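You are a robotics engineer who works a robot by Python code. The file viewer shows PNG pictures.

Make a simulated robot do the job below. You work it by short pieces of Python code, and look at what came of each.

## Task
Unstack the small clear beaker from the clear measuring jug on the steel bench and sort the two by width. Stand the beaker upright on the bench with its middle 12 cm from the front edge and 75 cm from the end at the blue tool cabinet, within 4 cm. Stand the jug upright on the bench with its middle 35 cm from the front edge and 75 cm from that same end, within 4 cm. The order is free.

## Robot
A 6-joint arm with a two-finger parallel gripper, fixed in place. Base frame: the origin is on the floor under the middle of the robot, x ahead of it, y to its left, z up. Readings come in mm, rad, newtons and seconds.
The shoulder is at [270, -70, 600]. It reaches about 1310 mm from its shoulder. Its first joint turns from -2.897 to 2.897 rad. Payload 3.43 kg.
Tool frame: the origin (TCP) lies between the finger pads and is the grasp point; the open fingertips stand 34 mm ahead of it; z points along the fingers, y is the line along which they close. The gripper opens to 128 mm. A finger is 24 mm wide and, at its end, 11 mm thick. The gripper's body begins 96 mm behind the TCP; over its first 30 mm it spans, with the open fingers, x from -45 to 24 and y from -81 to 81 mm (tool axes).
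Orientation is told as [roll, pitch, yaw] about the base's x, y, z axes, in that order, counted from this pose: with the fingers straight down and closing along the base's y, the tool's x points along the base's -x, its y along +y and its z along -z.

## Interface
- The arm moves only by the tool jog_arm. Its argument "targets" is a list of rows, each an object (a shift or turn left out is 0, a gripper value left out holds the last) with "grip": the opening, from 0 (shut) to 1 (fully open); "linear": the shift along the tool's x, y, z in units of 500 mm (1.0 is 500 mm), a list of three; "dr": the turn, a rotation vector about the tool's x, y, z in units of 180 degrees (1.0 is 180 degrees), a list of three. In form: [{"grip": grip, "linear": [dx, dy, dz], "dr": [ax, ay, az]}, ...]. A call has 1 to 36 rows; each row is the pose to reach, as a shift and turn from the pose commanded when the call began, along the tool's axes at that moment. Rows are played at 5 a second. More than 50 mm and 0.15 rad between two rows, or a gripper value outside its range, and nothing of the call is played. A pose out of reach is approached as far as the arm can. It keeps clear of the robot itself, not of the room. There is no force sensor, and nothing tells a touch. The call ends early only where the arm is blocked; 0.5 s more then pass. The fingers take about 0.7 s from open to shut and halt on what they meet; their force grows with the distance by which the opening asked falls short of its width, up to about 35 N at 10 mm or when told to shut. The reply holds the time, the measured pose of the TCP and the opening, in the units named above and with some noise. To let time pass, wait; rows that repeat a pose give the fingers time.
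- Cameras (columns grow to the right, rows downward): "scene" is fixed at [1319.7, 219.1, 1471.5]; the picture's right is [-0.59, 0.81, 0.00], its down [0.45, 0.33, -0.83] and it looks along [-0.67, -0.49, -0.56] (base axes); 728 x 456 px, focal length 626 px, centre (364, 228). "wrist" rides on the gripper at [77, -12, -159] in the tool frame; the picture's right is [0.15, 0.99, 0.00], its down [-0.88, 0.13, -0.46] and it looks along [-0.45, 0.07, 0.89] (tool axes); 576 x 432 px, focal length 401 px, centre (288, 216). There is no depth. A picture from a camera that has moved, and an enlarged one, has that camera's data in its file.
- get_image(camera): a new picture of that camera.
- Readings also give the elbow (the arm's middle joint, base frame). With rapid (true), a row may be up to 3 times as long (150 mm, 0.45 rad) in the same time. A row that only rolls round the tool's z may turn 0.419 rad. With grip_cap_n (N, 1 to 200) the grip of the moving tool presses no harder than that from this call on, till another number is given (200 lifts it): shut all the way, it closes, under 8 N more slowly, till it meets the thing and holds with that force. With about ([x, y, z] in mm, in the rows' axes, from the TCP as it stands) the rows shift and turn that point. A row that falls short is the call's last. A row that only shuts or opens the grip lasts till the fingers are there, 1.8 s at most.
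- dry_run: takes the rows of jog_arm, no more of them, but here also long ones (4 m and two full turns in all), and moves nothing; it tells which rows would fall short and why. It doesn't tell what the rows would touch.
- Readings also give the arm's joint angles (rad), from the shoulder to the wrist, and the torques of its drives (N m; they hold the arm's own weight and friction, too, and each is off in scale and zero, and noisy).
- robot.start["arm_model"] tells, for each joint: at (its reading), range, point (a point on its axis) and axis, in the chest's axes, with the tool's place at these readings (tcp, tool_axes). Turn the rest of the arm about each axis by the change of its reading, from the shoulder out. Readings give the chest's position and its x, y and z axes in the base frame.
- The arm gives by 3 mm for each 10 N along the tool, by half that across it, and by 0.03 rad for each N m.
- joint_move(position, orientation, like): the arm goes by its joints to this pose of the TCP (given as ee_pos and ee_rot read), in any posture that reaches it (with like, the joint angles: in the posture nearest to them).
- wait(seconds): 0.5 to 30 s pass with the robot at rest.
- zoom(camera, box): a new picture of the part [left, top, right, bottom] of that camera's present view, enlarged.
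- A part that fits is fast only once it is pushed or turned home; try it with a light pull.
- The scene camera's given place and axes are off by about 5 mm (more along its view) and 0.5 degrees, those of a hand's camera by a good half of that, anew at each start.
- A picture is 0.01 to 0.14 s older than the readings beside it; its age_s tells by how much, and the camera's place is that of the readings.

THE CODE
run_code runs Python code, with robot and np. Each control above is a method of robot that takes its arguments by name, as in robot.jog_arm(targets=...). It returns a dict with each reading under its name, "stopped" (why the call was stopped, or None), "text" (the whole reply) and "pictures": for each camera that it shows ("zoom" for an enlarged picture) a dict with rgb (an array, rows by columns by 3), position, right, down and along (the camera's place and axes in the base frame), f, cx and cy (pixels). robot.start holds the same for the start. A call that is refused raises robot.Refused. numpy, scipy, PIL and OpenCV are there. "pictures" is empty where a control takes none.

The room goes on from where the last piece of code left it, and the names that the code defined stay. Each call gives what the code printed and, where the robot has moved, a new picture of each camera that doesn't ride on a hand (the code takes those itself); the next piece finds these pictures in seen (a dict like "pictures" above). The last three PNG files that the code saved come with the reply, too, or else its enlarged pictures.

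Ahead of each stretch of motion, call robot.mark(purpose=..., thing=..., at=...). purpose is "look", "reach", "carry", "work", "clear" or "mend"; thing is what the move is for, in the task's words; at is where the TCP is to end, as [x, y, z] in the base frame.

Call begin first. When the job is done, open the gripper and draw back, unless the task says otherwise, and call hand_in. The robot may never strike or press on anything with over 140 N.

Request:
begin()

```text
The code runs in /workdir/runs/start0.
clock: 0.0
ee_pos: [672.7, 66.7, 1170.3]
ee_rot: [-0.002, -0.001, 0.0]
grip_width: 128.0
joint angles: [-0.33, -0.077, 0.0, 1.206, 0.0, 2.011, 0.33]
joint torques: [-1.52, -20.18, 1.96, -10.79, 0.07, -0.18, -0.26]
elbow: [268.6, -72.0, 1172.3]
chest position: [270.9, -0.1, 598.9]
chest axes: [[1.0, -0.0002, -0.0014], [0.0002, 1.0, 0.0005], [0.0014, -0.0005, 1.0]]
at 0 s; pictures: scene
```

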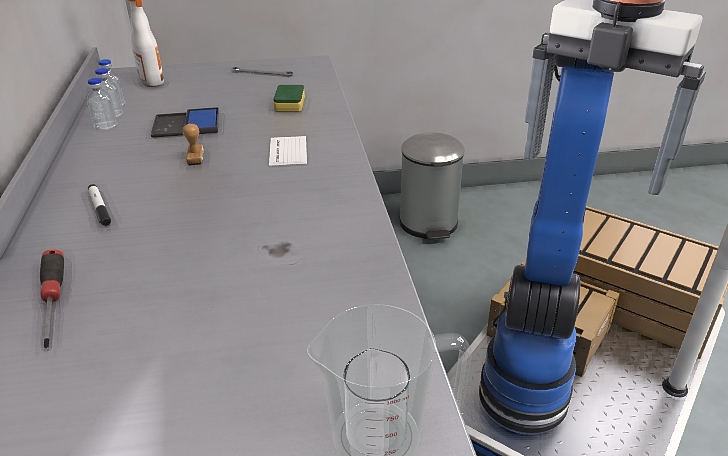

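```python
print(robot.start.keys())
for k,v in robot.start.items():
    if k not in('pictures',): print(k, v)
from PIL import Image
r=robot.get_image(camera='wrist')
p=r['pictures']['wrist']; print({k:v for k,v in p.items() if k!='rgb'})
Image.fromarray(p['rgb']).save('w0.png')
w0=p
s0=robot.start['pictures']['scene']; print({k:v for k,v in s0.items() if k!='rgb'})
z=robot.zoom(camera='scene',box=[280,280,500,456])
print(z['text'])
Image.fromarray(z['pictures']['zoom']['rgb']).save('z0.png')
```

```text
dict_keys(['stopped', 'text', 'clock', 'ee_pos', 'ee_rot', 'grip_width', 'joint angles', 'joint torques', 'elbow', 'chest position', 'chest axes', 'pictures', 'arm_model'])
stopped None
text clock: 0.0
ee_pos: [672.7, 66.7, 1170.3]
ee_rot: [-0.002, -0.001, 0.0]
grip_width: 128.0
joint angles: [-0.33, -0.077, 0.0, 1.206, 0.0, 2.011, 0.33]
joint torques: [-1.52, -20.18, 1.96, -10.79, 0.07, -0.18, -0.26]
elbow: [268.6, -72.0, 1172.3]
chest position: [270.9, -0.1, 598.9]
chest axes: [[1.0, -0.0002, -0.0014], [0.0002, 1.0, 0.0005], [0.0014, -0.0005, 1.0]]
clock 0.0
ee_pos [672.7, 66.7, 1170.3]
ee_rot [-0.002, -0.001, 0.0]
grip_width 128.0
joint angles [-0.33, -0.077, 0.0, 1.206, 0.0, 2.011, 0.33]
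joint torques [-1.52, -20.18, 1.96, -10.79, 0.07, -0.18, -0.26]
elbow [268.6, -72.0, 1172.3]
chest position [270.9, -0.1, 598.9]
chest axes [[1.0, -0.0002, -0.0014], [0.0002, 1.0, 0.0005], [0.0014, -0.0005, 1.0]]
arm_model {'at': [-0.32969, -0.07679, 0.0, 1.2062, -0.00017, 2.01062, 0.32987], 'range': [[-2.86234, 2.86234], [-1.46608, 2.05949], [0.0, 0.0], [0.03491, 2.56563], [-2.86234, 2.86234], [-2.00713, 2.00713], [-3.00197, 3.00197]], 'point': [[-0.6, -69.8, -163.4], [-0.8, -69.7, 1.6], [-13.5, -73.9, 172.8], [-0.8, -69.2, 575.8], [114.4, -29.6, 683.1], [397.9, 67.5, 825.1], [398.1, 67.5, 755.1]], 'axis': [[0.0014, -0.0005, -1.0], [-0.3238, 0.9461, -0.0009], [0.0, 0.0, 0.0], [-0.3238, 0.9461, -0.0009], [0.8549, 0.293, 0.4282], [-0.3237, 0.9461, -0.0011], [0.0028, -0.0002, -1.0]], 'slides': [False, False, False, False, False, False, False], 'tcp': [398.6, 67.5, 574.1], 'tool_axes': [[-1.0, 0.0002, -0.0028], [0.0002, 1.0, -0.0002], [0.0028, -0.0002, -1.0]]}
{'position': array([ 594.5,   54.4, 1328.3]), 'right': array([-0.1463,  0.9893,  0.0011]), 'down': array([0.8804, 0.1297, 0.4562]), 'along': array([ 0.4513,  0.0677, -0.8899]), 'f': 400.6, 'cx': 288.0, 'cy': 216.0, 'age_s': 0.047}
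{'position': array([1319.7,  219.1, 1471.5]), 'right': array([-0.5878,  0.809 ,  0.    ]), 'down': array([ 0.4502,  0.3271, -0.8309]), 'along': array([-0.6722, -0.4884, -0.5565]), 'f': 626.4, 'cx': 364.0, 'cy': 228.0, 'age_s': 0.109}
2.59 times; it has an f, cx and cy of its own
at 0 s; pictures: w0.png, z0.png
```

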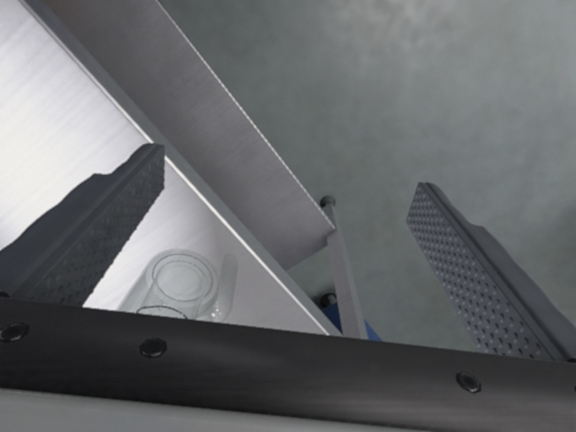

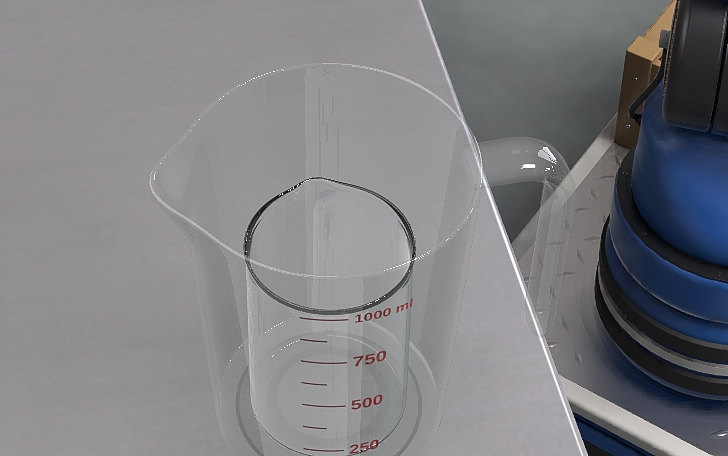

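```python
def zoom(cam,box,name):
    z=robot.zoom(camera=cam,box=box)
    p=z['pictures']['zoom']
    Image.fromarray(p['rgb']).save(name)
    print(name,p['rgb'].shape,{k:v for k,v in p.items() if k!='rgb'})
    return p
zw1=zoom('wrist',[260,170,400,345],'z1.png')
zw2=zoom('wrist',[100,220,260,340],'z2.png')
zs1=zoom('scene',[0,0,364,228],'z3.png')
```

```text
z1.png (432, 576, 3) {'position': array([ 594.5,   54.4, 1328.3]), 'right': array([-0.1463,  0.9893,  0.0011]), 'down': array([0.8804, 0.1297, 0.4562]), 'along': array([ 0.4513,  0.0677, -0.8899]), 'f': 988.9, 'cx': 184.3, 'cy': 113.6, 'age_s': 0.047}
z2.png (432, 576, 3) {'position': array([ 594.5,   54.4, 1328.3]), 'right': array([-0.1463,  0.9893,  0.0011]), 'down': array([0.8804, 0.1297, 0.4562]), 'along': array([ 0.4513,  0.0677, -0.8899]), 'f': 1442.2, 'cx': 676.8, 'cy': -14.4, 'age_s': 0.047}
z3.png (456, 728, 3) {'position': array([1319.7,  219.1, 1471.5]), 'right': array([-0.5878,  0.809 ,  0.    ]), 'down': array([ 0.4502,  0.3271, -0.8309]), 'along': array([-0.6722, -0.4884, -0.5565]), 'f': 1252.8, 'cx': 728.0, 'cy': 456.0, 'age_s': 0.109}
at 0 s; pictures: z1.png, z2.png, z3.png
```

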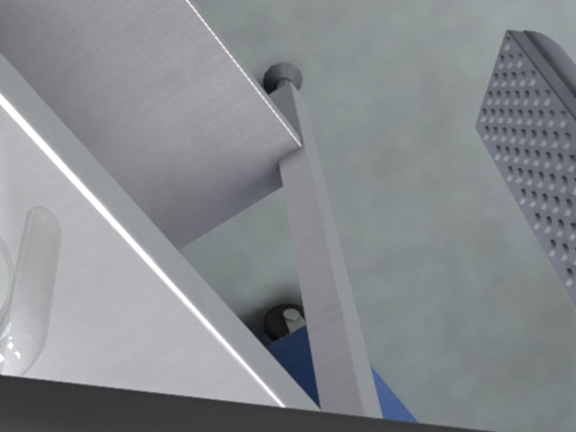

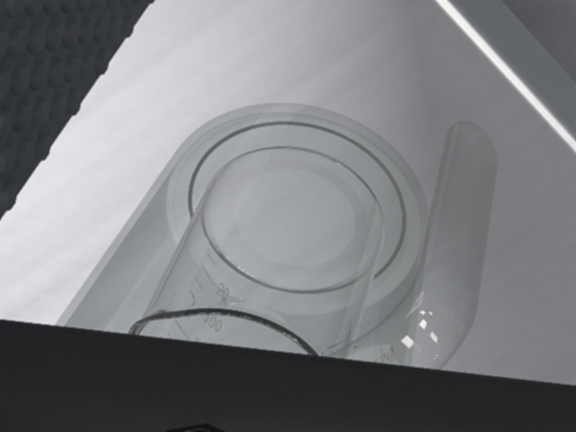

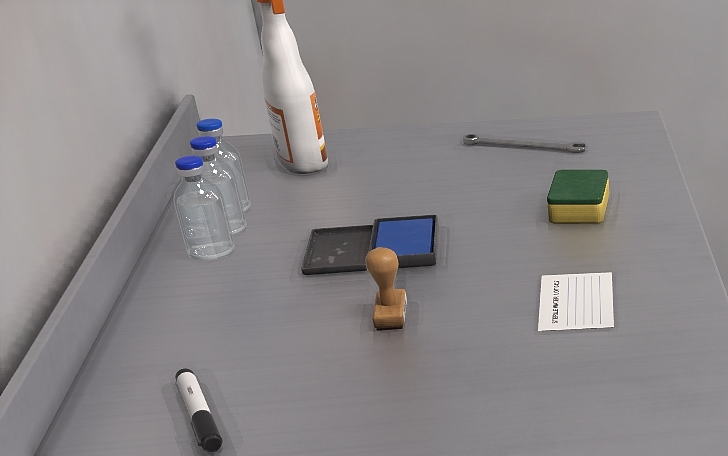

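```python
def ray(p,u,v):
    d=p['along']+p['right']*(u-p['cx'])/p['f']+p['down']*(v-p['cy'])/p['f']
    return d/np.linalg.norm(d)
def onz(p,u,v,z):
    d=ray(p,u,v); t=(z-p['position'][2])/d[2]; return p['position']+t*d
def proj(p,X):
    q=np.asarray(X,float)-p['position']; a=q@p['along']
    return np.stack([p['cx']+p['f']*(q@p['right'])/a, p['cy']+p['f']*(q@p['down'])/a],-1)
def ridge(p,a,b,w=5):
    g=p['rgb'].astype(float).mean(2); pts=[]
    for v in range(int(a[1]),int(b[1])):
        u0=a[0]+(b[0]-a[0])*(v-a[1])/(b[1]-a[1]); i=int(round(u0))
        seg=g[v,i-w:i+w+1]; k=seg.argmax()
        if 0<k<2*w:
            dd=seg[k-1]-2*seg[k]+seg[k+1]
            pts.append((i-w+k+0.5*(seg[k-1]-seg[k+1])/(dd if dd else 1)+.5,v+.5,seg[k]))
    return np.array(pts)
def fitl(P):
    m=np.ones(len(P),bool)
    for i in range(5):
        c=np.polyfit(P[m,1],P[m,0],1); r=P[:,0]-np.polyval(c,P[:,1]); m=abs(r)<max(0.5,1.5*r[m].std())
    print(c,m.sum(),len(m),r[m].std()); return c
cs=fitl(ridge(s0,(380,197),(474,455)))
cw=fitl(ridge(w0,(168,162),(326,331)))
def plane(p,c,v0,v1):
    n=np.cross(ray(p,np.polyval(c,v0),v0),ray(p,np.polyval(c,v1),v1)); n/=np.linalg.norm(n); return n,n@p['position']
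n1,d1=plane(s0,cs,100,450); n2,d2=plane(w0,cw,160,330)
print(n1,n2,np.cross(n1,n2)/np.linalg.norm(np.cross(n1,n2)))
for x in (400,700,900,1100):
    print(np.linalg.solve(np.array([n1,n2,[1,0,0]]),[d1,d2,x]))
for z in (850,880,900,920):
    print(z,[onz(s0,np.polyval(cs,v),v,z).round() for v in (56,250,450)],[onz(w0,np.polyval(cw,v),v,z).round() for v in (0,160,330)])
```

```text
[  0.36098469 310.12012899] 245 258 0.21112134120301393
[ 0.91807742 20.64383835] 169 169 0.08856516908128308
[ 0.67643053 -0.67012509 -0.30557177] [ 0.64068746 -0.64440816  0.41744185] [-0.70596529 -0.70817985 -0.00971096]
[ 400.         -435.34017471  870.80189582]
[ 700.         -134.39909874  874.92857093]
[900.          66.22828524 877.67968767]
[1100.          266.85566922  880.4308044 ]
850 [array([-127., -958.,  850.]), array([ 587., -237.,  850.]), array([871.,  49., 850.])] [array([ 626., -224.,  850.]), array([781., -70., 850.]), array([1028.,  176.,  850.])]
880 [array([ -57., -901.,  880.]), array([ 622., -215.,  880.]), array([893.,  58., 880.])] [array([ 624., -207.,  880.]), array([769., -62., 880.]), array([1001.,  168.,  880.])]
900 [array([ -10., -863.,  900.]), array([ 646., -200.,  900.]), array([907.,  63., 900.])] [array([ 622., -195.,  900.]), array([762., -57., 900.]), array([983., 163., 900.])]
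920 [array([  36., -825.,  920.]), array([ 669., -186.,  920.]), array([921.,  69., 920.])] [array([ 621., -184.,  920.]), array([754., -52., 920.]), array([965., 158., 920.])]
at 0 s; pictures: none, as the robot has not moved
```

```python
zs2=zoom('scene',[295,295,475,408],'z1.png')
zs3=zoom('scene',[305,370,445,456],'z2.png')
zs4=zoom('scene',[500,0,728,210],'z3.png')
print(onz(w0,181,277,877), onz(w0,328,203,0), onz(s0,329,56,877))
```

```text
z1.png (456, 728, 3) {'position': array([1319.7,  219.1, 1471.5]), 'right': array([-0.5878,  0.809 ,  0.    ]), 'down': array([ 0.4502,  0.3271, -0.8309]), 'along': array([-0.6722, -0.4884, -0.5565]), 'f': 2527.9, 'cx': 279.3, 'cy': -270.4, 'age_s': 0.109}
z2.png (456, 728, 3) {'position': array([1319.7,  219.1, 1471.5]), 'right': array([-0.5878,  0.809 ,  0.    ]), 'down': array([ 0.4502,  0.3271, -0.8309]), 'along': array([-0.6722, -0.4884, -0.5565]), 'f': 3257.4, 'cx': 306.8, 'cy': -729.6, 'age_s': 0.109}
z3.png (456, 728, 3) {'position': array([1319.7,  219.1, 1471.5]), 'right': array([-0.5878,  0.809 ,  0.    ]), 'down': array([ 0.4502,  0.3271, -0.8309]), 'along': array([-0.6722, -0.4884, -0.5565]), 'f': 1360.2, 'cx': -62.4, 'cy': 495.1, 'age_s': 0.109}
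[937.86391779 -42.81390048 877.        ] [1193.78306943  292.68034617    0.        ] [ -61.72895485 -909.65234941  877.        ]
at 0 s; pictures: z1.png, z2.png, z3.png
```

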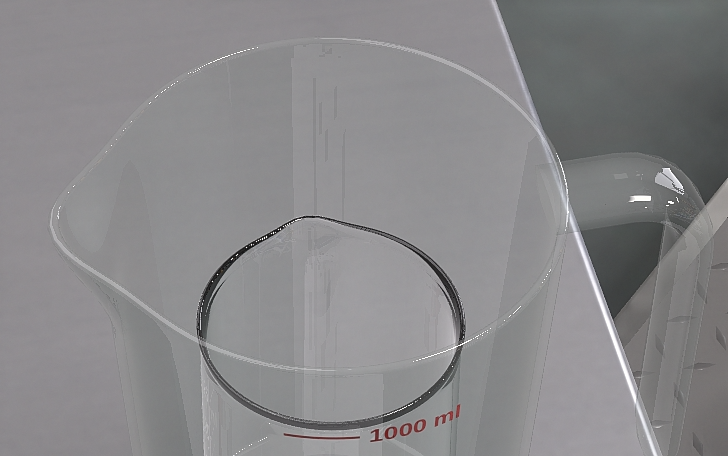

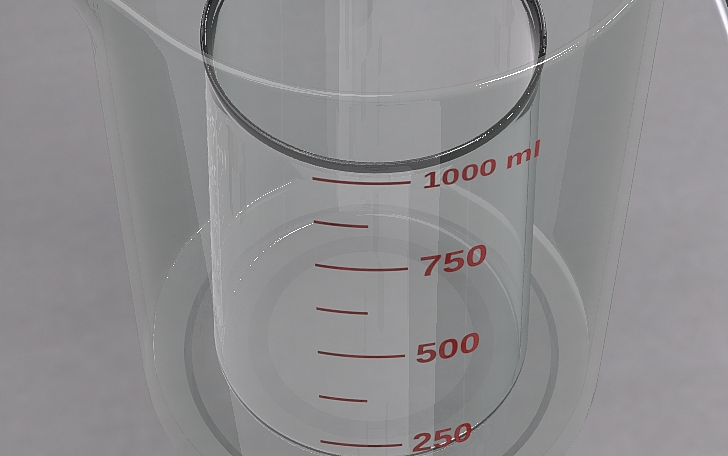

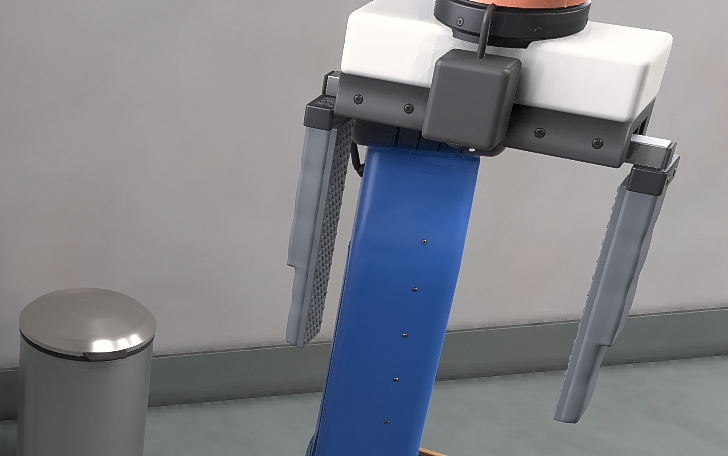

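```python
from scipy.optimize import least_squares
def circ(p,pts,z):
    P=np.array([onz(p,u,v,z)[:2] for u,v in pts])
    A=np.c_[2*P,np.ones(len(P))]; s=np.linalg.lstsq(A,(P**2).sum(1),rcond=None)[0]
    r=np.sqrt(s[2]+s[0]**2+s[1]**2); res=np.linalg.norm(P-s[:2],axis=1)-r
    return s[:2].round(1),round(r,1),res.std().round(2)
jr=[(320,38),(400,46),(480,78),(540,130),(568,195),(556,260),(460,346),(400,364),(330,371),(260,364),(200,68),(160,94)]
br=[(197,325),(210,277),(400,238),(440,266),(466,330),(440,391),(380,424),(330,430),(260,417),(215,378)]
for z in (1020,1030,1040,1050,1060): print('jug rim',z,circ(zs2,jr,z))
for z in (960,970,980,990,1000): print('bk rim',z,circ(zs2,br,z))
ring_s=[(186,360),(200,295),(370,208),(500,246),(557,345),(545,410),(510,450),(205,425),(230,452)]
ring_w=[(189,195),(210,148),(285,122),(350,141),(405,220),(385,265),(310,292),(240,275),(200,232)]
for z in (870,877,884,890): print('ring',z,circ(zs3,ring_s,z),circ(zw2,ring_w,z))
base_w=[(166,190),(200,128),(275,103),(350,120),(400,165),(427,225)]
for z in (877,884,): print('base',z,circ(zw2,base_w,z))
bb_w=[(202,205),(225,163),(280,147),(340,163),(383,220)]
for z in (877,884,890): print('bkbase',z,circ(zw2,bb_w,z))
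bk_w=[(131,330),(160,314),(200,309),(250,317),(290,335),(318,355)]
for z in (960,970,980,990): print('bk rim w',z,circ(zw2,bk_w,z))
```

```text
jug rim 1020 (array([935.8, -42.8]), np.float64(58.7), np.float64(0.33))
jug rim 1030 (array([944.3, -37. ]), np.float64(57.4), np.float64(0.33))
jug rim 1040 (array([952.8, -31.2]), np.float64(56.1), np.float64(0.32))
jug rim 1050 (array([961.3, -25.4]), np.float64(54.8), np.float64(0.31))
jug rim 1060 (array([969.9, -19.6]), np.float64(53.5), np.float64(0.3))
bk rim 960 (array([925.8, -49.8]), np.float64(36.8), np.float64(0.42))
bk rim 970 (array([933.5, -44.6]), np.float64(36.1), np.float64(0.41))
bk rim 980 (array([941.2, -39.3]), np.float64(35.3), np.float64(0.4))
bk rim 990 (array([948.9, -34. ]), np.float64(34.6), np.float64(0.39))
bk rim 1000 (array([956.6, -28.8]), np.float64(33.9), np.float64(0.39))
ring 870 (array([933.1, -44.3]), np.float64(40.7), np.float64(0.74)) (array([945.4, -42.2]), np.float64(40.9), np.float64(0.62))
ring 877 (array([937.6, -41.3]), np.float64(40.3), np.float64(0.73)) (array([940. , -40.7]), np.float64(40.2), np.float64(0.61))
ring 884 (array([942.1, -38.2]), np.float64(39.8), np.float64(0.72)) (array([934.7, -39.2]), np.float64(39.6), np.float64(0.6))
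ring 890 (array([946. , -35.6]), np.float64(39.4), np.float64(0.71)) (array([930.1, -37.9]), np.float64(39.1), np.float64(0.59))
base 877 (array([941.8, -41.4]), np.float64(49.3), np.float64(0.82))
base 884 (array([936.5, -39.9]), np.float64(48.5), np.float64(0.81))
bkbase 877 (array([946. , -42.3]), np.float64(34.7), np.float64(0.24))
bkbase 884 (array([940.5, -40.8]), np.float64(34.2), np.float64(0.24))
bkbase 890 (array([935.8, -39.5]), np.float64(33.7), np.float64(0.23))
bk rim w 960 (array([961.3, -46.5]), np.float64(41.3), np.float64(0.37))
bk rim w 970 (array([951.3, -43.7]), np.float64(40.2), np.float64(0.36))
bk rim w 980 (array([941.4, -41. ]), np.float64(39.1), np.float64(0.35))
bk rim w 990 (array([931.4, -38.3]), np.float64(38.0), np.float64(0.34))
at 0 s; pictures: none, as the robot has not moved
```

```python
zf1=zoom('scene',[490,40,600,170],'z1.png')
zf2=zoom('scene',[620,55,728,200],'z2.png')
E=np.array([1,1,0])/2**.5; N=np.array([1,-1,0])/2**.5
ZB=878
def en(P): return np.round([P@E,P@N],0)
for nm,uv in dict(stain=(277,249),sd_tip=(46,350),sd_h=(52,262),marker=(105,222),stamp=(194,160),card=(288,163),backsplash=(5,250),corner=(329,56)).items():
    P=onz(s0,*uv,ZB); print(nm,P.round(),en(P))
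print('spout',onz(zs2,52,225,1025),'handle',onz(zs2,690,195,1010),'bk spout',onz(zs2,308,216,978))
im=s0['rgb'].copy()
import cv2
for n in (710,940):
    u=proj(s0,363*E+n*N+[0,0,ZB]); cv2.circle(im,tuple(int(x) for x in u),6,(255,0,0),1)
Image.fromarray(im).save('z3.png')
```

```text
z1.png (456, 728, 3) {'position': array([1319.7,  219.1, 1471.5]), 'right': array([-0.5878,  0.809 ,  0.    ]), 'down': array([ 0.4502,  0.3271, -0.8309]), 'along': array([-0.6722, -0.4884, -0.5565]), 'f': 2197.3, 'cx': -270.9, 'cy': 659.4, 'age_s': 0.109}
z2.png (456, 728, 3) {'position': array([1319.7,  219.1, 1471.5]), 'right': array([-0.5878,  0.809 ,  0.    ]), 'down': array([ 0.4502,  0.3271, -0.8309]), 'along': array([-0.6722, -0.4884, -0.5565]), 'f': 1970.0, 'cx': -416.7, 'cy': 544.1, 'age_s': 0.109}
stain [ 735. -380.  878.] [251. 789.]
sd_tip [1083. -471.  878.] [ 433. 1099.]
sd_h [ 969. -643.  878.] [ 231. 1140.]
marker [ 851. -675.  878.] [ 124. 1079.]
stamp [ 605. -727.  878.] [-86. 942.]
card [ 502. -564.  878.] [-44. 754.]
backsplash [ 996. -734.  878.] [ 185. 1223.]
corner [ -59. -908.  878.] [-684.  600.]
spout [ 990.02682038  -89.4190781  1025.        ] handle [ 874.24050027   26.07353953 1010.        ] bk spout [911.70874035 -67.66670688 978.        ]
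at 0 s; pictures: z1.png, z2.png, z3.png
```

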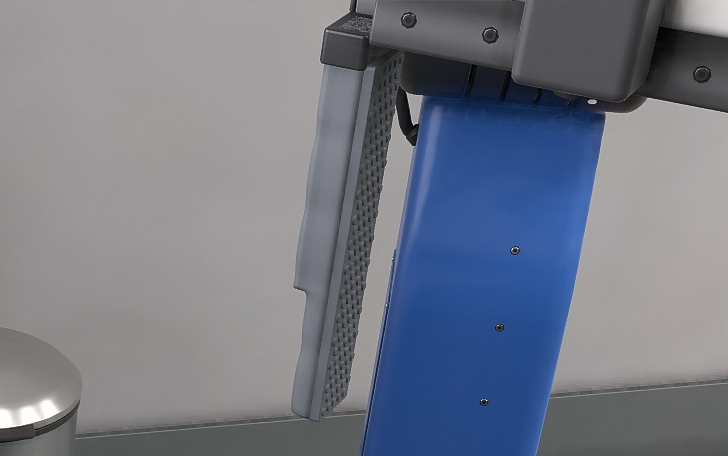

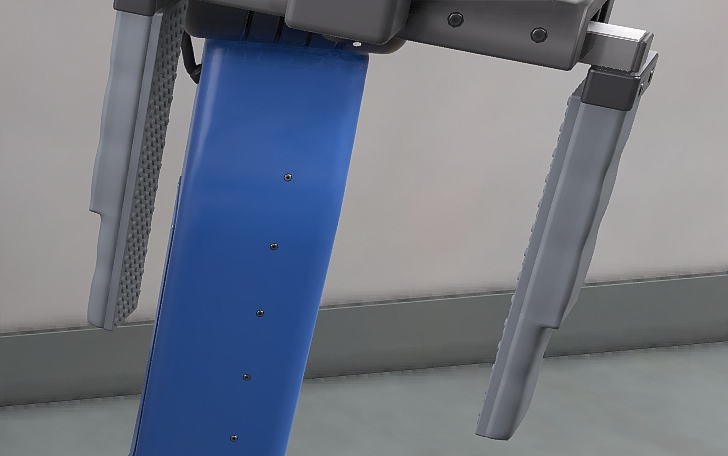

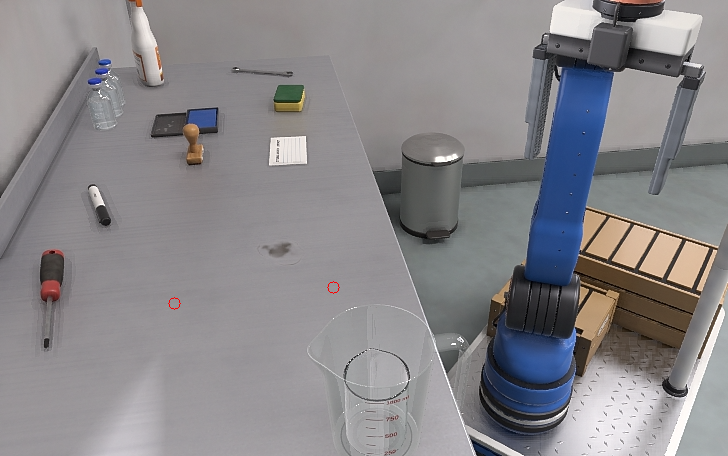

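```python
from scipy.spatial.transform import Rotation as Rot
R0=np.diag([-1.,1,-1])
def Rof(rpy): return Rot.from_euler('xyz',rpy).as_matrix()@R0
cmd=dict(p=np.array(robot.start['ee_pos'],float),R=Rof([0,0,0]),g=128.)
def rows_of(poses):
    rows=[]
    for p,R,g in poses:
        rows.append(dict(grip=float(np.clip(g/128,0,1)),linear=(cmd['R'].T@(p-cmd['p'])/500).tolist(),dr=(Rot.from_matrix(cmd['R'].T@R).as_rotvec()/np.pi).tolist()))
    return rows
def ease(t): return 0.5-0.5*np.cos(np.pi*t)
def line(p1,R1=None,g1=None,n=8,start=None):
    p0,Ra,g0=start or (cmd['p'],cmd['R'],cmd['g'])
    R1=Ra if R1 is None else R1; g1=g0 if g1 is None else g1
    rv=Rot.from_matrix(Ra.T@R1).as_rotvec(); out=[]
    for i in range(1,n+1):
        s=ease(i/n); out.append((p0+s*(np.array(p1,float)-p0),Ra@Rot.from_rotvec(s*rv).as_matrix(),g0+s*(g1-g0)))
    return out
def play(poses,**kw):
    r=robot.jog_arm(targets=rows_of(poses),**kw)
    cmd.update(p=poses[-1][0].copy(),R=poses[-1][1].copy(),g=poses[-1][2])
    print(r['text']); print('cmd',cmd['p'].round(1),'stopped',r['stopped'])
    return r
def shot(cam,name):
    p=robot.get_image(camera=cam)['pictures'][cam]; Image.fromarray(p['rgb']).save(name); return p
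P=line([939,-40,1170],g1=14,n=10)
print(robot.dry_run(targets=rows_of(P))['text'])
robot.mark(purpose='reach',thing='small clear beaker',at=[939,-40,976])
r=play(P)
w1=shot('wrist','w1.png')
```

```text
would fall short: row 5, 6, 7, 8, 9, 10 (row 5: joint 5 at its end (1 is at the shoulder); short by 45.0 mm and 0.017 rad; no clear posture reaches the last pose from here; it does with the tool turned by [0.367, -0.367, 0.0] rad about the base axes)
clock: 2.0
ee_pos: [771.9, 24.3, 1169.3]
ee_rot: [0.007, -0.017, 0.0]
grip_width: 70.8
joint angles: [-0.187, 0.075, 0.0, 1.04, 0.002, 2.009, 0.187]
joint torques: [-1.13, -29.89, 2.01, -10.36, 0.11, -0.21, -0.25]
elbow: [353.4, -53.2, 1167.2]
out of reach, approached as far as the arm can: row 5 (row 5: joint 5 at its end (1 is at the shoulder); short by 34.0 mm and 0.017 rad)
joints allow a turn about the tool's z of: [2.793, -3.142]
chest position: [271.0, -0.1, 598.9]
chest axes: [[1.0, 0.0, -0.0015], [0.0, 1.0, 0.0005], [0.0015, -0.0005, 1.0]]
cmd [ 939.  -40. 1170.] stopped None
at 2 s; pictures: scene, w1.png
```

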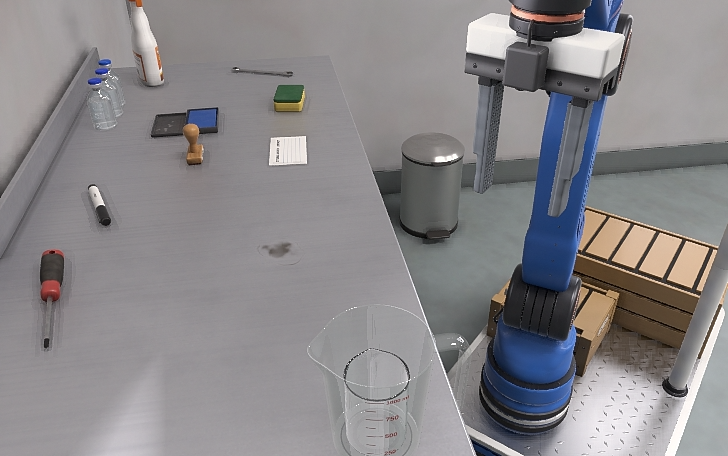

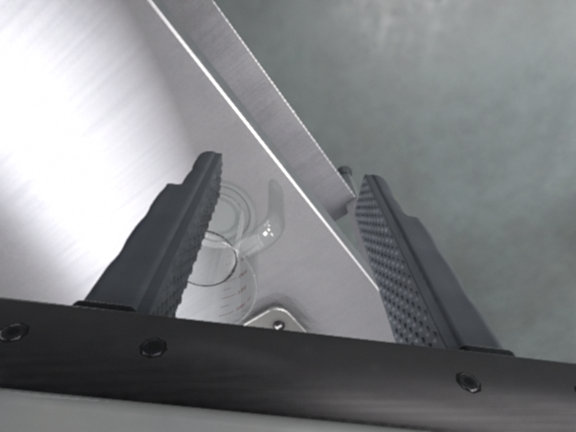

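```python
am=robot.start['arm_model']; C0=np.array(robot.start['chest position']); CA=np.array(robot.start['chest axes']).T
def fk(q):
    R=np.eye(3); t=np.zeros(3)
    for i in range(7):
        ax=np.array(am['axis'][i]);
        if not ax.any(): continue
        Ri=Rot.from_rotvec(ax/np.linalg.norm(ax)*(q[i]-am['at'][i])).as_matrix(); pt=np.array(am['point'][i])
        t=t+R@(pt-Ri@pt); R=R@Ri
    return C0+CA@(R@np.array(am['tcp'])+t), CA@R@np.array(am['tool_axes']).T
off=np.array(robot.start['ee_pos'])-fk(am['at'])[0]
def ik(p,R,q0=None):
    q0=np.array(q0 if q0 is not None else am['at']); idx=[0,1,3,4,5,6]
    def f(x):
        q=q0.copy(); q[idx]=x; a,b=fk(q); return np.r_[(a+off-p)/300,Rot.from_matrix(b.T@R).as_rotvec()]
    s=least_squares(f,q0[idx]); q=q0.copy(); q[idx]=s.x; return q
print(off, fk(r['joint angles'])[0]+off, r['ee_pos'])
for p in ([939,-40,1085],[939,-40,1100],[939,-40,1110],[939,-40,1120],[900,-25,1125],[759,-245,1130],[921,-408,1080],[921,-408,1020]):
    print(p,ik(np.array(p,float),Rof([0,0,0])).round(3))
print(robot.dry_run(targets=[dict(linear=[0,0,0.002])])['text'])
# camera in tool frame
Rt=Rof(robot.start['ee_rot']); 
camT=dict(position=Rt.T@(w0['position']-robot.start['ee_pos']),**{k:Rt.T@w0[k] for k in('right','down','along')})
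def vcam(p,R): return dict(position=np.array(p)+R@camT['position'],f=400.6,cx=288,cy=216,**{k:R@camT[k] for k in('right','down','along')})
def B(e,n,z=ZB): return e*E+n*N+np.array([0,0,z])
for p,rpy in (([939,-40,1105],[0,0,0]),([900,-25,1125],[0,0,0]),([900,-25,1130],[0,-.1,0]),([900,-25,1130],[0.1,-.1,0]),([939,-40,1110],[0.1,-.1,0]),([939,-40,1110],[0.15,-.15,0])):
    c=vcam(p,Rof(rpy)); print(p,rpy,[proj(c,B(e,n)).round() for e,n in((1113,590),(1113,700),(1180,590))],ik(np.array(p,float),Rof(rpy))[5].round(3))
print(onz(w1,278,310,ZB),en(onz(w1,278,310,ZB)))
```

```text
[ 2.38276 -0.33323 -2.17571] [ 773.68650565   25.07488501 1169.66260394] [771.9, 24.3, 1169.3]
[939, -40, 1085] [-0.045  0.323  0.     0.898  0.     1.92   0.045]
[939, -40, 1100] [-0.045  0.342  0.     0.836  0.     1.964  0.045]
[939, -40, 1110] [-0.045  0.355  0.     0.791  0.     1.995  0.045]
[939, -40, 1120] [-0.045  0.371  0.     0.742  0.     2.028  0.045]
[900, -25, 1125] [-0.072  0.282  0.     0.867  0.     1.992  0.072]
[759, -245, 1130] [ 0.345  0.055  0.     1.156  0.     1.93  -0.345]
[921, -408, 1080] [ 0.48   0.491  0.     0.637  0.     2.013 -0.48 ]
[921, -408, 1020] [ 0.48   0.413  0.     0.903  0.     1.826 -0.48 ]
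every row is in reach
[939, -40, 1105] [0, 0, 0] [array([567., 354.]), array([488., 389.]), array([583., 383.])] 1.979
[900, -25, 1125] [0, 0, 0] [array([535., 362.]), array([463., 394.]), array([552., 389.])] 1.992
[900, -25, 1130] [0, -0.1, 0] [array([530., 330.]), array([458., 359.]), array([545., 355.])] 1.878
[900, -25, 1130] [0.1, -0.1, 0] [array([498., 311.]), array([433., 343.]), array([511., 333.])] 1.869
[939, -40, 1110] [0.1, -0.1, 0] [array([526., 302.]), array([456., 337.]), array([539., 326.])] 1.853
[939, -40, 1110] [0.15, -0.15, 0] [array([508., 281.]), array([441., 315.]), array([520., 303.])] 1.783
[1083.1776733    57.11262233  878.        ] [806. 726.]
at 2 s; pictures: scene
```

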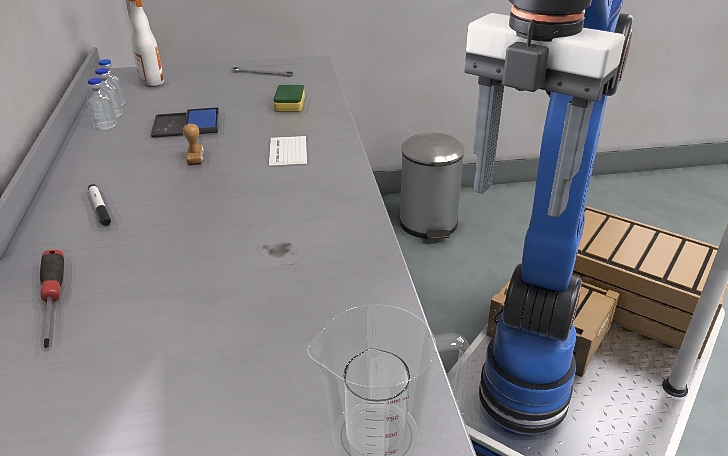

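```python
def meas(n=6):
    rs=[robot.get_image(camera='wrist') for i in range(n)]
    if 'ee_pos' not in rs[0]: print(rs[0].keys()); return None
    return np.mean([x['ee_pos'] for x in rs],0),np.mean([x['ee_rot'] for x in rs],0),np.mean([x['grip_width'] for x in rs])
m=meas(); print(m)
if m is None: m=(np.array(r['ee_pos']),np.array(r['ee_rot']),r['grip_width'])
cmd.update(p=m[0],R=Rof(m[1]),g=m[2])
def go(poses,**kw):
    t=robot.dry_run(targets=rows_of(poses))['text']
    if 'every row is in reach' not in t: print('NOT PLAYED',t); return None
    return play(poses,**kw)
P=line([915,-30,1120],Rof([0.1,-0.15,0]),g1=14,n=7)
robot.mark(purpose='reach',thing='small clear beaker',at=[939,-40,948])
r=go(P)
w2=shot('wrist','w2.png')
```

```text
dict_keys(['stopped', 'text', 'taken', 'pictures'])
None
clock: 4.5
ee_pos: [913.6, -30.1, 1118.5]
ee_rot: [0.095, -0.144, -0.002]
grip_width: 13.6
joint angles: [-0.028, 0.22, 0.0, 0.977, 0.091, 1.796, 0.052]
joint torques: [-1.45, -42.92, 2.0, -11.58, 0.1, -0.34, -0.23]
elbow: [438.0, -61.7, 1146.7]
joints allow a turn about the tool's z of: [2.967, -2.967]
chest position: [271.2, -0.2, 598.8]
chest axes: [[1.0, 0.0, -0.0018], [0.0, 1.0, 0.0006], [0.0018, -0.0006, 1.0]]
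cmd [ 915.  -30. 1120.] stopped None
at 5 s; pictures: scene, w2.png
```

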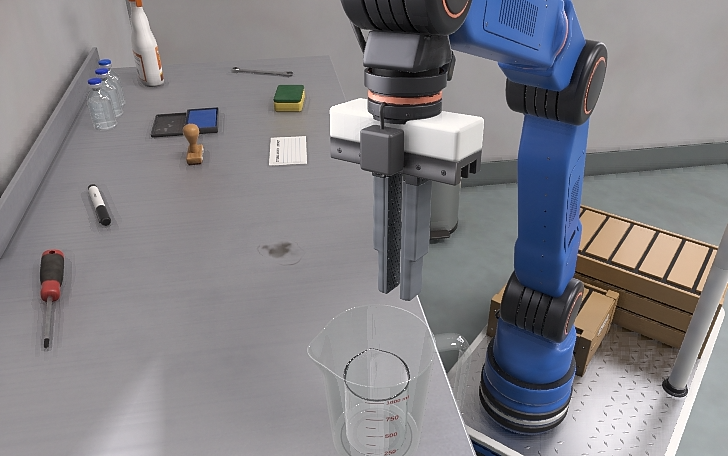

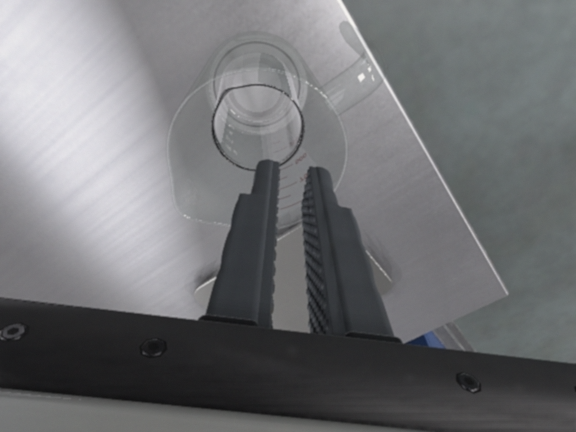

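```python
za=zoom('wrist',[400,250,540,355],'z1.png')
zb=zoom('wrist',[140,15,420,235],'z2.png')
zc=zoom('wrist',[195,70,325,175],'z3.png')
cw2=fitl(ridge(w2,(345,8),(505,290)))
for z in (874,878,882): print(z,[en(onz(w2,np.polyval(cw2,v),v,z)) for v in (8,150,290)],en(onz(w2,508,294,z)),en(onz(w2,410,341,z)))
n3,d3=plane(w2,cw2,8,290)
for x in (900,1000,1100):
    print(np.linalg.solve(np.array([n1,n3,[1,0,0]]),[d1,d3,x]))
```

```text
z1.png (432, 576, 3) {'position': array([ 814.9,  -56.1, 1263.9]), 'right': array([-0.1541,  0.9855,  0.0712]), 'down': array([0.8054, 0.0836, 0.5867]), 'along': array([ 0.5723,  0.1477, -0.8066]), 'f': 1648.2, 'cx': -460.8, 'cy': -139.9, 'age_s': 0.04}
z2.png (432, 576, 3) {'position': array([ 814.9,  -56.1, 1263.9]), 'right': array([-0.1541,  0.9855,  0.0712]), 'down': array([0.8054, 0.0836, 0.5867]), 'along': array([ 0.5723,  0.1477, -0.8066]), 'f': 786.6, 'cx': 303.7, 'cy': 394.7, 'age_s': 0.04}
z3.png (432, 576, 3) {'position': array([ 814.9,  -56.1, 1263.9]), 'right': array([-0.1541,  0.9855,  0.0712]), 'down': array([0.8054, 0.0836, 0.5867]), 'along': array([ 0.5723,  0.1477, -0.8066]), 'f': 1648.2, 'cx': 403.2, 'cy': 600.7, 'age_s': 0.04}
[  0.57390829 338.79108716] 282 282 0.12030608344222313
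874 [array([630., 589.]), array([806., 590.]), array([1095.,  591.])] [1106.  590.] [1109.  755.]
878 [array([629., 589.]), array([803., 590.]), array([1089.,  591.])] [1100.  591.] [1104.  753.]
882 [array([628., 589.]), array([800., 590.]), array([1083.,  591.])] [1094.  591.] [1098.  752.]
[900.          66.52894028 877.02034507]
[1000.          165.23887587  881.91297374]
[1100.          263.94881146  886.80560242]
at 5 s; pictures: z1.png, z2.png, z3.png
```

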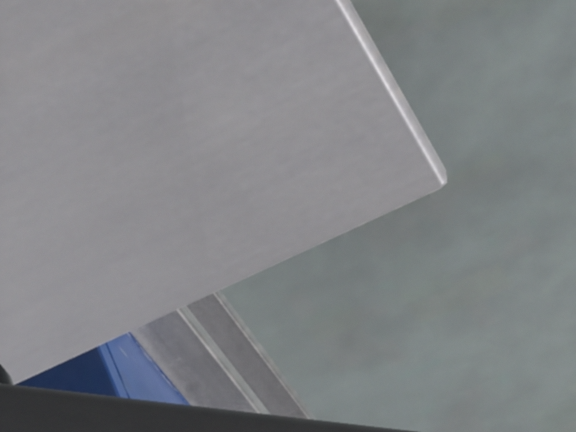

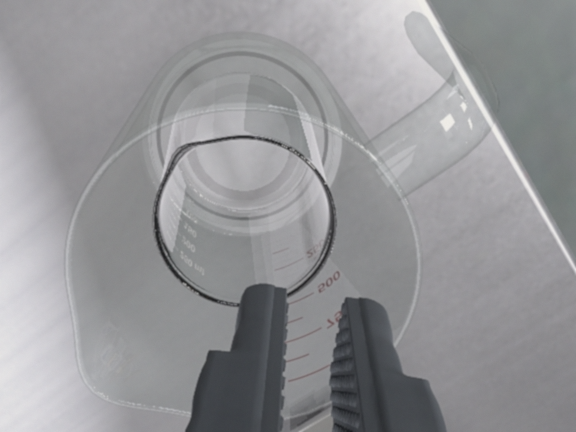

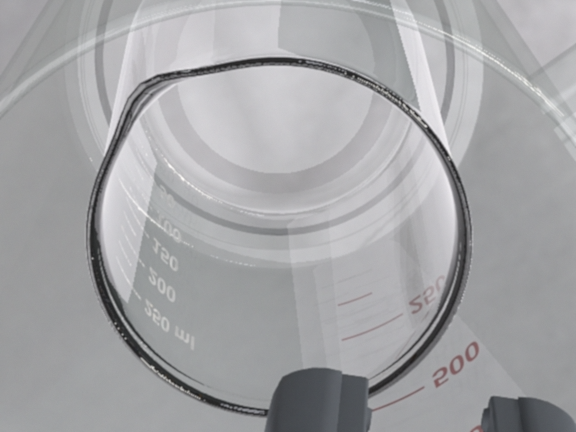

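```python
br_w=[(275,57),(350,72),(420,112),(458,170),(473,243),(460,310),(420,365),(230,412),(170,391),(115,340),(86,250),(92,195)]
jr_w=[(250,105),(320,120),(380,165),(412,220),(421,272),(410,325),(190,113),(130,142),(85,195),(66,260)]
for z in (970,975,980,985): print('bk',z,circ(zc,br_w,z),circ(zs2,br,z))
for z in (1015,1020,1025,1030): print('jug',z,circ(zb,jr_w,z),circ(zs2,jr,z))
ring_w2=[(245,52),(300,72),(327,130),(300,195),(245,212),(185,188),(160,135),(185,77)]
for z in (874,878,882): print('ring',z,circ(zb,ring_w2,z),circ(zs3,ring_s,z),circ(zw2,ring_w,z))
print('spout',onz(zb,88,393,1025),'handle',onz(zb,470,105,1010),'bk spout',onz(zc,142,82,978))
```

```text
bk 970 (array([944.6, -38.2]), np.float64(36.9), np.float64(0.34)) (array([933.5, -44.6]), np.float64(36.1), np.float64(0.41))
bk 975 (array([942.4, -38.5]), np.float64(36.3), np.float64(0.33)) (array([937.4, -41.9]), np.float64(35.7), np.float64(0.41))
bk 980 (array([940.2, -38.8]), np.float64(35.6), np.float64(0.33)) (array([941.2, -39.3]), np.float64(35.3), np.float64(0.4))
bk 985 (array([938. , -39.1]), np.float64(35.0), np.float64(0.32)) (array([945.1, -36.7]), np.float64(35.0), np.float64(0.4))
jug 1015 (array([946.4, -37.9]), np.float64(62.2), np.float64(0.33)) (array([931.6, -45.7]), np.float64(59.4), np.float64(0.34))
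jug 1020 (array([943.8, -38.3]), np.float64(61.0), np.float64(0.32)) (array([935.8, -42.8]), np.float64(58.7), np.float64(0.33))
jug 1025 (array([941.1, -38.7]), np.float64(59.7), np.float64(0.31)) (array([940.1, -39.9]), np.float64(58.1), np.float64(0.33))
jug 1030 (array([938.5, -39. ]), np.float64(58.5), np.float64(0.31)) (array([944.3, -37. ]), np.float64(57.4), np.float64(0.33))
ring 874 (array([939.3, -37.8]), np.float64(40.3), np.float64(0.78)) (array([935.7, -42.6]), np.float64(40.5), np.float64(0.73)) (array([942.3, -41.3]), np.float64(40.5), np.float64(0.61))
ring 878 (array([938., -38.]), np.float64(39.9), np.float64(0.77)) (array([938.3, -40.8]), np.float64(40.2), np.float64(0.73)) (array([939.3, -40.5]), np.float64(40.1), np.float64(0.61))
ring 882 (array([936.7, -38.2]), np.float64(39.5), np.float64(0.76)) (array([940.8, -39.1]), np.float64(39.9), np.float64(0.72)) (array([936.2, -39.6]), np.float64(39.8), np.float64(0.6))
spout [ 991.8436739   -91.53475674 1025.        ] handle [ 876.15520251   25.858894   1010.        ] bk spout [912.79005161 -66.02072953 978.        ]
at 5 s; pictures: none, as the robot has not moved
```

```python
cmd.update(p=np.array(r['ee_pos'])*0.7+cmd['p']*0.3,R=Rof(np.array(r['ee_rot'])*0.8+0.2*np.array([0.1,-0.15,0])))
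def sm(t): t=np.clip(t,0,1); return t*t*(3-2*t)
p0=cmd['p'].copy(); Ra=cmd['R'].copy(); p1=np.array([940,-39,948.]); rv=Rot.from_matrix(Ra.T@R0).as_rotvec()
P=[]; n=12
for i in range(1,n+1):
    t=i/n; a=sm(t/0.45); b=ease(t)
    P.append((np.r_[p0[:2]+a*(p1[:2]-p0[:2]),p0[2]+b*(p1[2]-p0[2])],Ra@Rot.from_rotvec(a*rv).as_matrix(),14+a*(8-14)))
print([x[0].round() for x in P])
r=go(P)
w3=shot('wrist','w3.png')
z=zoom('scene',[280,280,500,456],'z1.png')
```

```text
[array([ 916.,  -31., 1116.]), array([ 922.,  -33., 1107.]), array([ 929.,  -35., 1094.]), array([ 936.,  -38., 1076.]), array([ 940.,  -39., 1056.]), array([ 940.,  -39., 1033.]), array([ 940.,  -39., 1011.]), array([940., -39., 991.]), array([940., -39., 973.]), array([940., -39., 959.]), array([940., -39., 951.]), array([940., -39., 948.])]
clock: 7.2
ee_pos: [938.8, -37.3, 945.7]
ee_rot: [0.0, -0.001, 0.003]
grip_width: 9.1
joint angles: [-0.049, 0.244, 0.0, 1.306, 0.0, 1.592, 0.045]
joint torques: [-1.61, -47.43, 1.86, -12.96, 0.03, -0.13, -0.25]
elbow: [452.5, -61.3, 1144.5]
joints allow a turn about the tool's z of: [2.967, -2.967]
chest position: [271.2, -0.2, 598.8]
chest axes: [[1.0, 0.0, -0.0018], [0.0, 1.0, 0.0006], [0.0018, -0.0006, 1.0]]
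cmd [940. -39. 948.] stopped None
z1.png (456, 728, 3) {'position': array([1319.7,  219.1, 1471.5]), 'right': array([-0.5878,  0.809 ,  0.    ]), 'down': array([ 0.4502,  0.3271, -0.8309]), 'along': array([-0.6722, -0.4884, -0.5565]), 'f': 1623.0, 'cx': 296.6, 'cy': -134.7, 'age_s': 0.079}
at 7 s; pictures: scene, w3.png, z1.png
```

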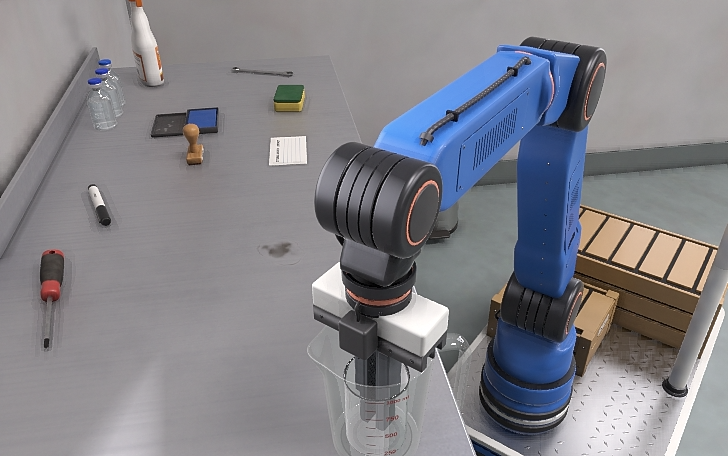

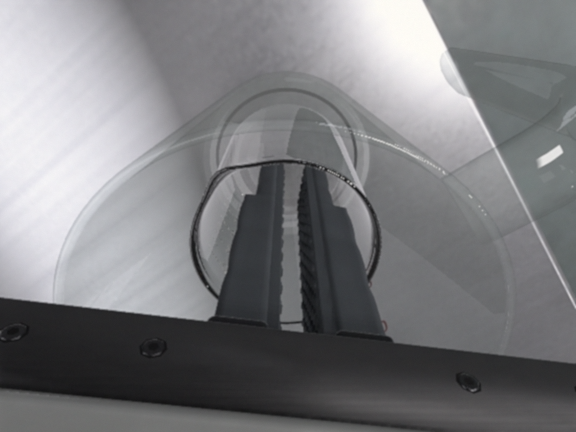

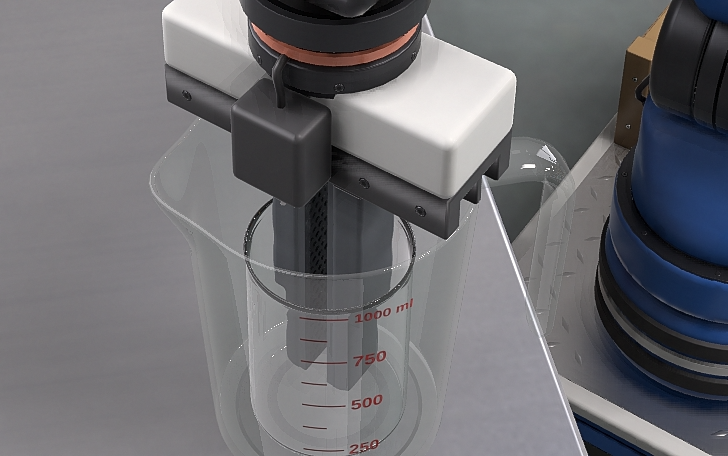

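```python
robot.mark(purpose='reach',thing='small clear beaker',at=[940,-39,948])
r=play([(cmd['p'],cmd['R'],g) for g in (22,32,40)],grip_cap_n=14)
w4=shot('wrist','w4.png')
z=zoom('scene',[280,280,500,456],'z1.png')
```

```text
clock: 18.0
ee_pos: [938.7, -37.5, 945.8]
ee_rot: [0.004, 0.0, 0.004]
grip_width: 28.2
joint angles: [-0.047, 0.244, 0.0, 1.304, 0.002, 1.593, 0.044]
joint torques: [-1.23, -46.73, 2.03, -12.76, 0.08, -0.03, -0.24]
elbow: [452.5, -61.3, 1144.5]
joints allow a turn about the tool's z of: [2.967, -2.967]
chest position: [271.2, -0.2, 598.8]
chest axes: [[1.0, 0.0, -0.0018], [0.0, 1.0, 0.0006], [0.0018, -0.0006, 1.0]]
cmd [940. -39. 948.] stopped None
z1.png (456, 728, 3) {'position': array([1319.7,  219.1, 1471.5]), 'right': array([-0.5878,  0.809 ,  0.    ]), 'down': array([ 0.4502,  0.3271, -0.8309]), 'along': array([-0.6722, -0.4884, -0.5565]), 'f': 1623.0, 'cx': 296.6, 'cy': -134.7, 'age_s': 0.083}
at 19 s; pictures: scene, w4.png, z1.png
```

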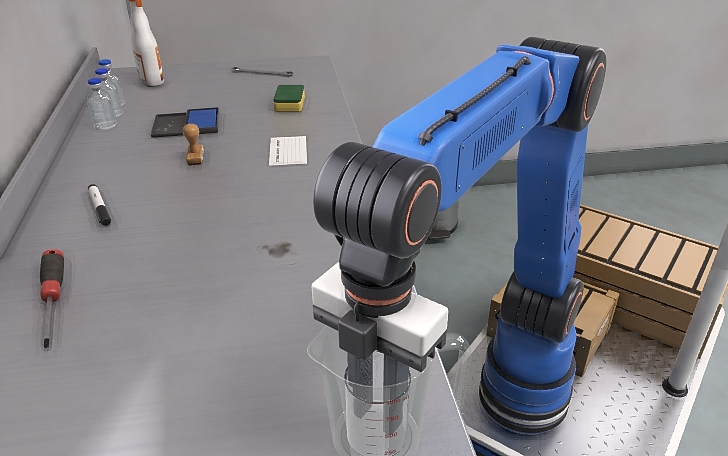

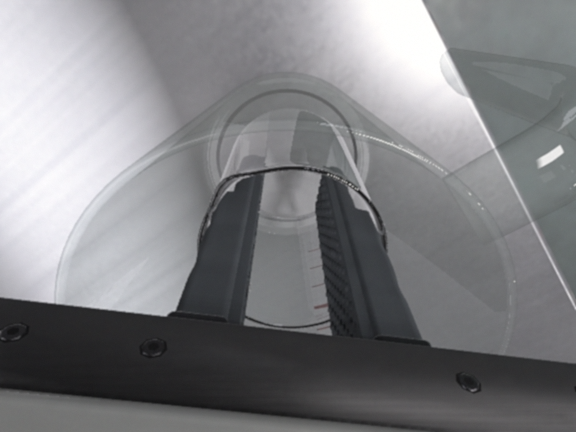

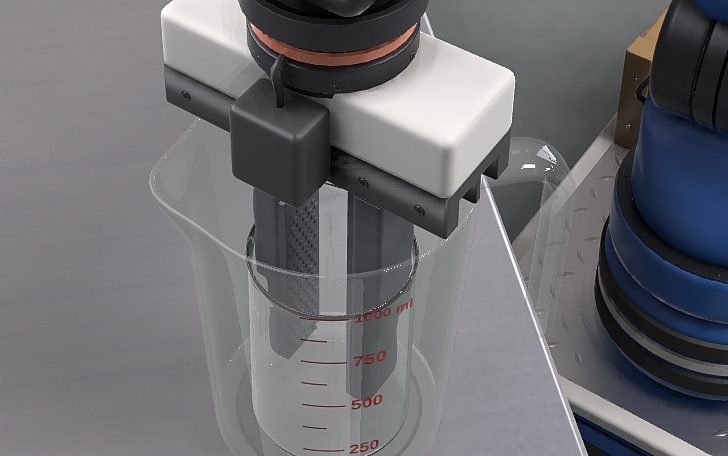

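```python
robot.mark(purpose='carry',thing='small clear beaker',at=B(353,710,942).round().tolist())
r=go(line([939,-40,1109],n=10))
w5=shot('wrist','w5.png')
z5=zoom('scene',[260,200,500,400],'z1.png')
```

```text
clock: 21.1
ee_pos: [937.4, -40.3, 1108.5]
ee_rot: [0.004, 0.0, 0.004]
grip_width: 28.1
joint angles: [-0.045, 0.354, 0.0, 0.792, 0.002, 1.995, 0.042]
joint torques: [-1.38, -51.86, 1.87, -10.98, 0.03, -0.07, -0.24]
elbow: [507.5, -58.8, 1116.7]
joints allow a turn about the tool's z of: [2.967, -2.967]
chest position: [271.2, -0.2, 598.8]
chest axes: [[1.0, 0.0, -0.0019], [0.0, 1.0, 0.0006], [0.0019, -0.0006, 1.0]]
cmd [ 939.  -40. 1109.] stopped None
z1.png (456, 728, 3) {'position': array([1319.7,  219.1, 1471.5]), 'right': array([-0.5878,  0.809 ,  0.    ]), 'down': array([ 0.4502,  0.3271, -0.8309]), 'along': array([-0.6722, -0.4884, -0.5565]), 'f': 1428.2, 'cx': 327.5, 'cy': 63.8, 'age_s': 0.081}
at 22 s; pictures: scene, w5.png, z1.png
```

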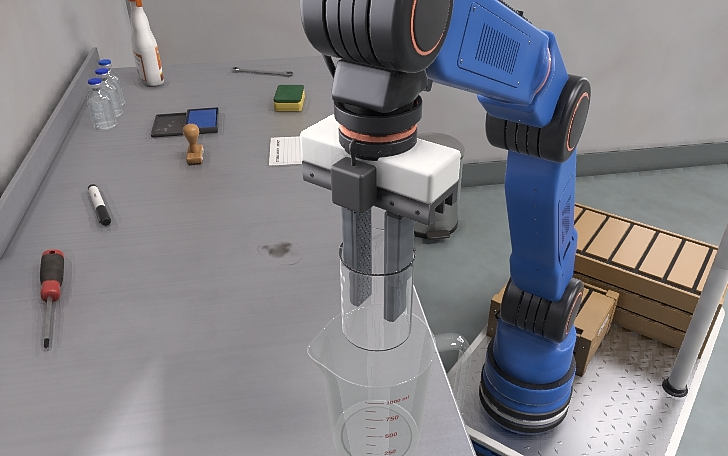

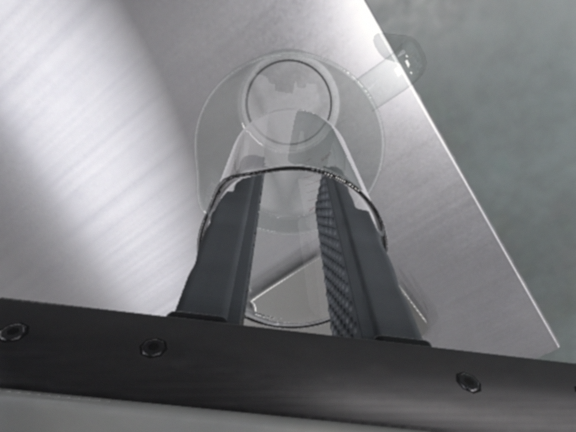

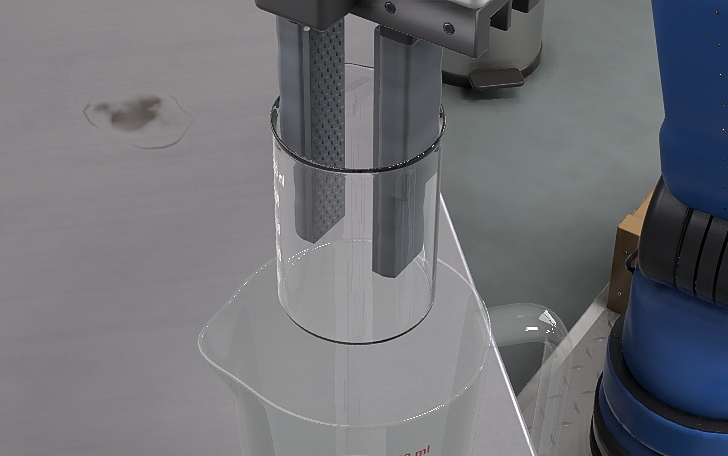

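```python
z6=zoom('scene',[320,230,440,360],'z1.png')
z7=zoom('wrist',[190,90,400,335],'z2.png')
bot=[(278,285),(290,315),(320,336),(357,344),(400,334),(425,314),(436,285)]
rim=[(271,120),(285,150),(320,168),(357,173),(400,166),(430,150),(446,118)]
for z in (1040,1045,1050,1055): print('bot',z,circ(z5,bot,z))
for z in (1135,1140,1145): print('rim',z,circ(z5,rim,z))
print(en(onz(w5,560,347,ZB)))
```

```text
z1.png (456, 728, 3) {'position': array([1319.7,  219.1, 1471.5]), 'right': array([-0.5878,  0.809 ,  0.    ]), 'down': array([ 0.4502,  0.3271, -0.8309]), 'along': array([-0.6722, -0.4884, -0.5565]), 'f': 2197.3, 'cx': 307.9, 'cy': -7.0, 'age_s': 0.122}
z2.png (432, 576, 3) {'position': array([ 861.4,  -52.6, 1266.9]), 'right': array([-0.1497,  0.9887,  0.0032]), 'down': array([0.8811, 0.132 , 0.4541]), 'along': array([ 0.4486,  0.0708, -0.8909]), 'f': 706.4, 'cx': 275.7, 'cy': 222.2, 'age_s': 0.045}
bot 1040 (array([933.4, -45.6]), np.float64(34.6), np.float64(0.46))
bot 1045 (array([937.9, -42.6]), np.float64(34.2), np.float64(0.45))
bot 1050 (array([942.4, -39.5]), np.float64(33.8), np.float64(0.45))
bot 1055 (array([946.9, -36.4]), np.float64(33.4), np.float64(0.44))
rim 1135 (array([938.1, -43.3]), np.float64(35.0), np.float64(0.35))
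rim 1140 (array([943.7, -39.4]), np.float64(34.5), np.float64(0.34))
rim 1145 (array([949.4, -35.5]), np.float64(34.0), np.float64(0.34))
[1100.  590.]
at 24 s; pictures: z1.png, z2.png
```

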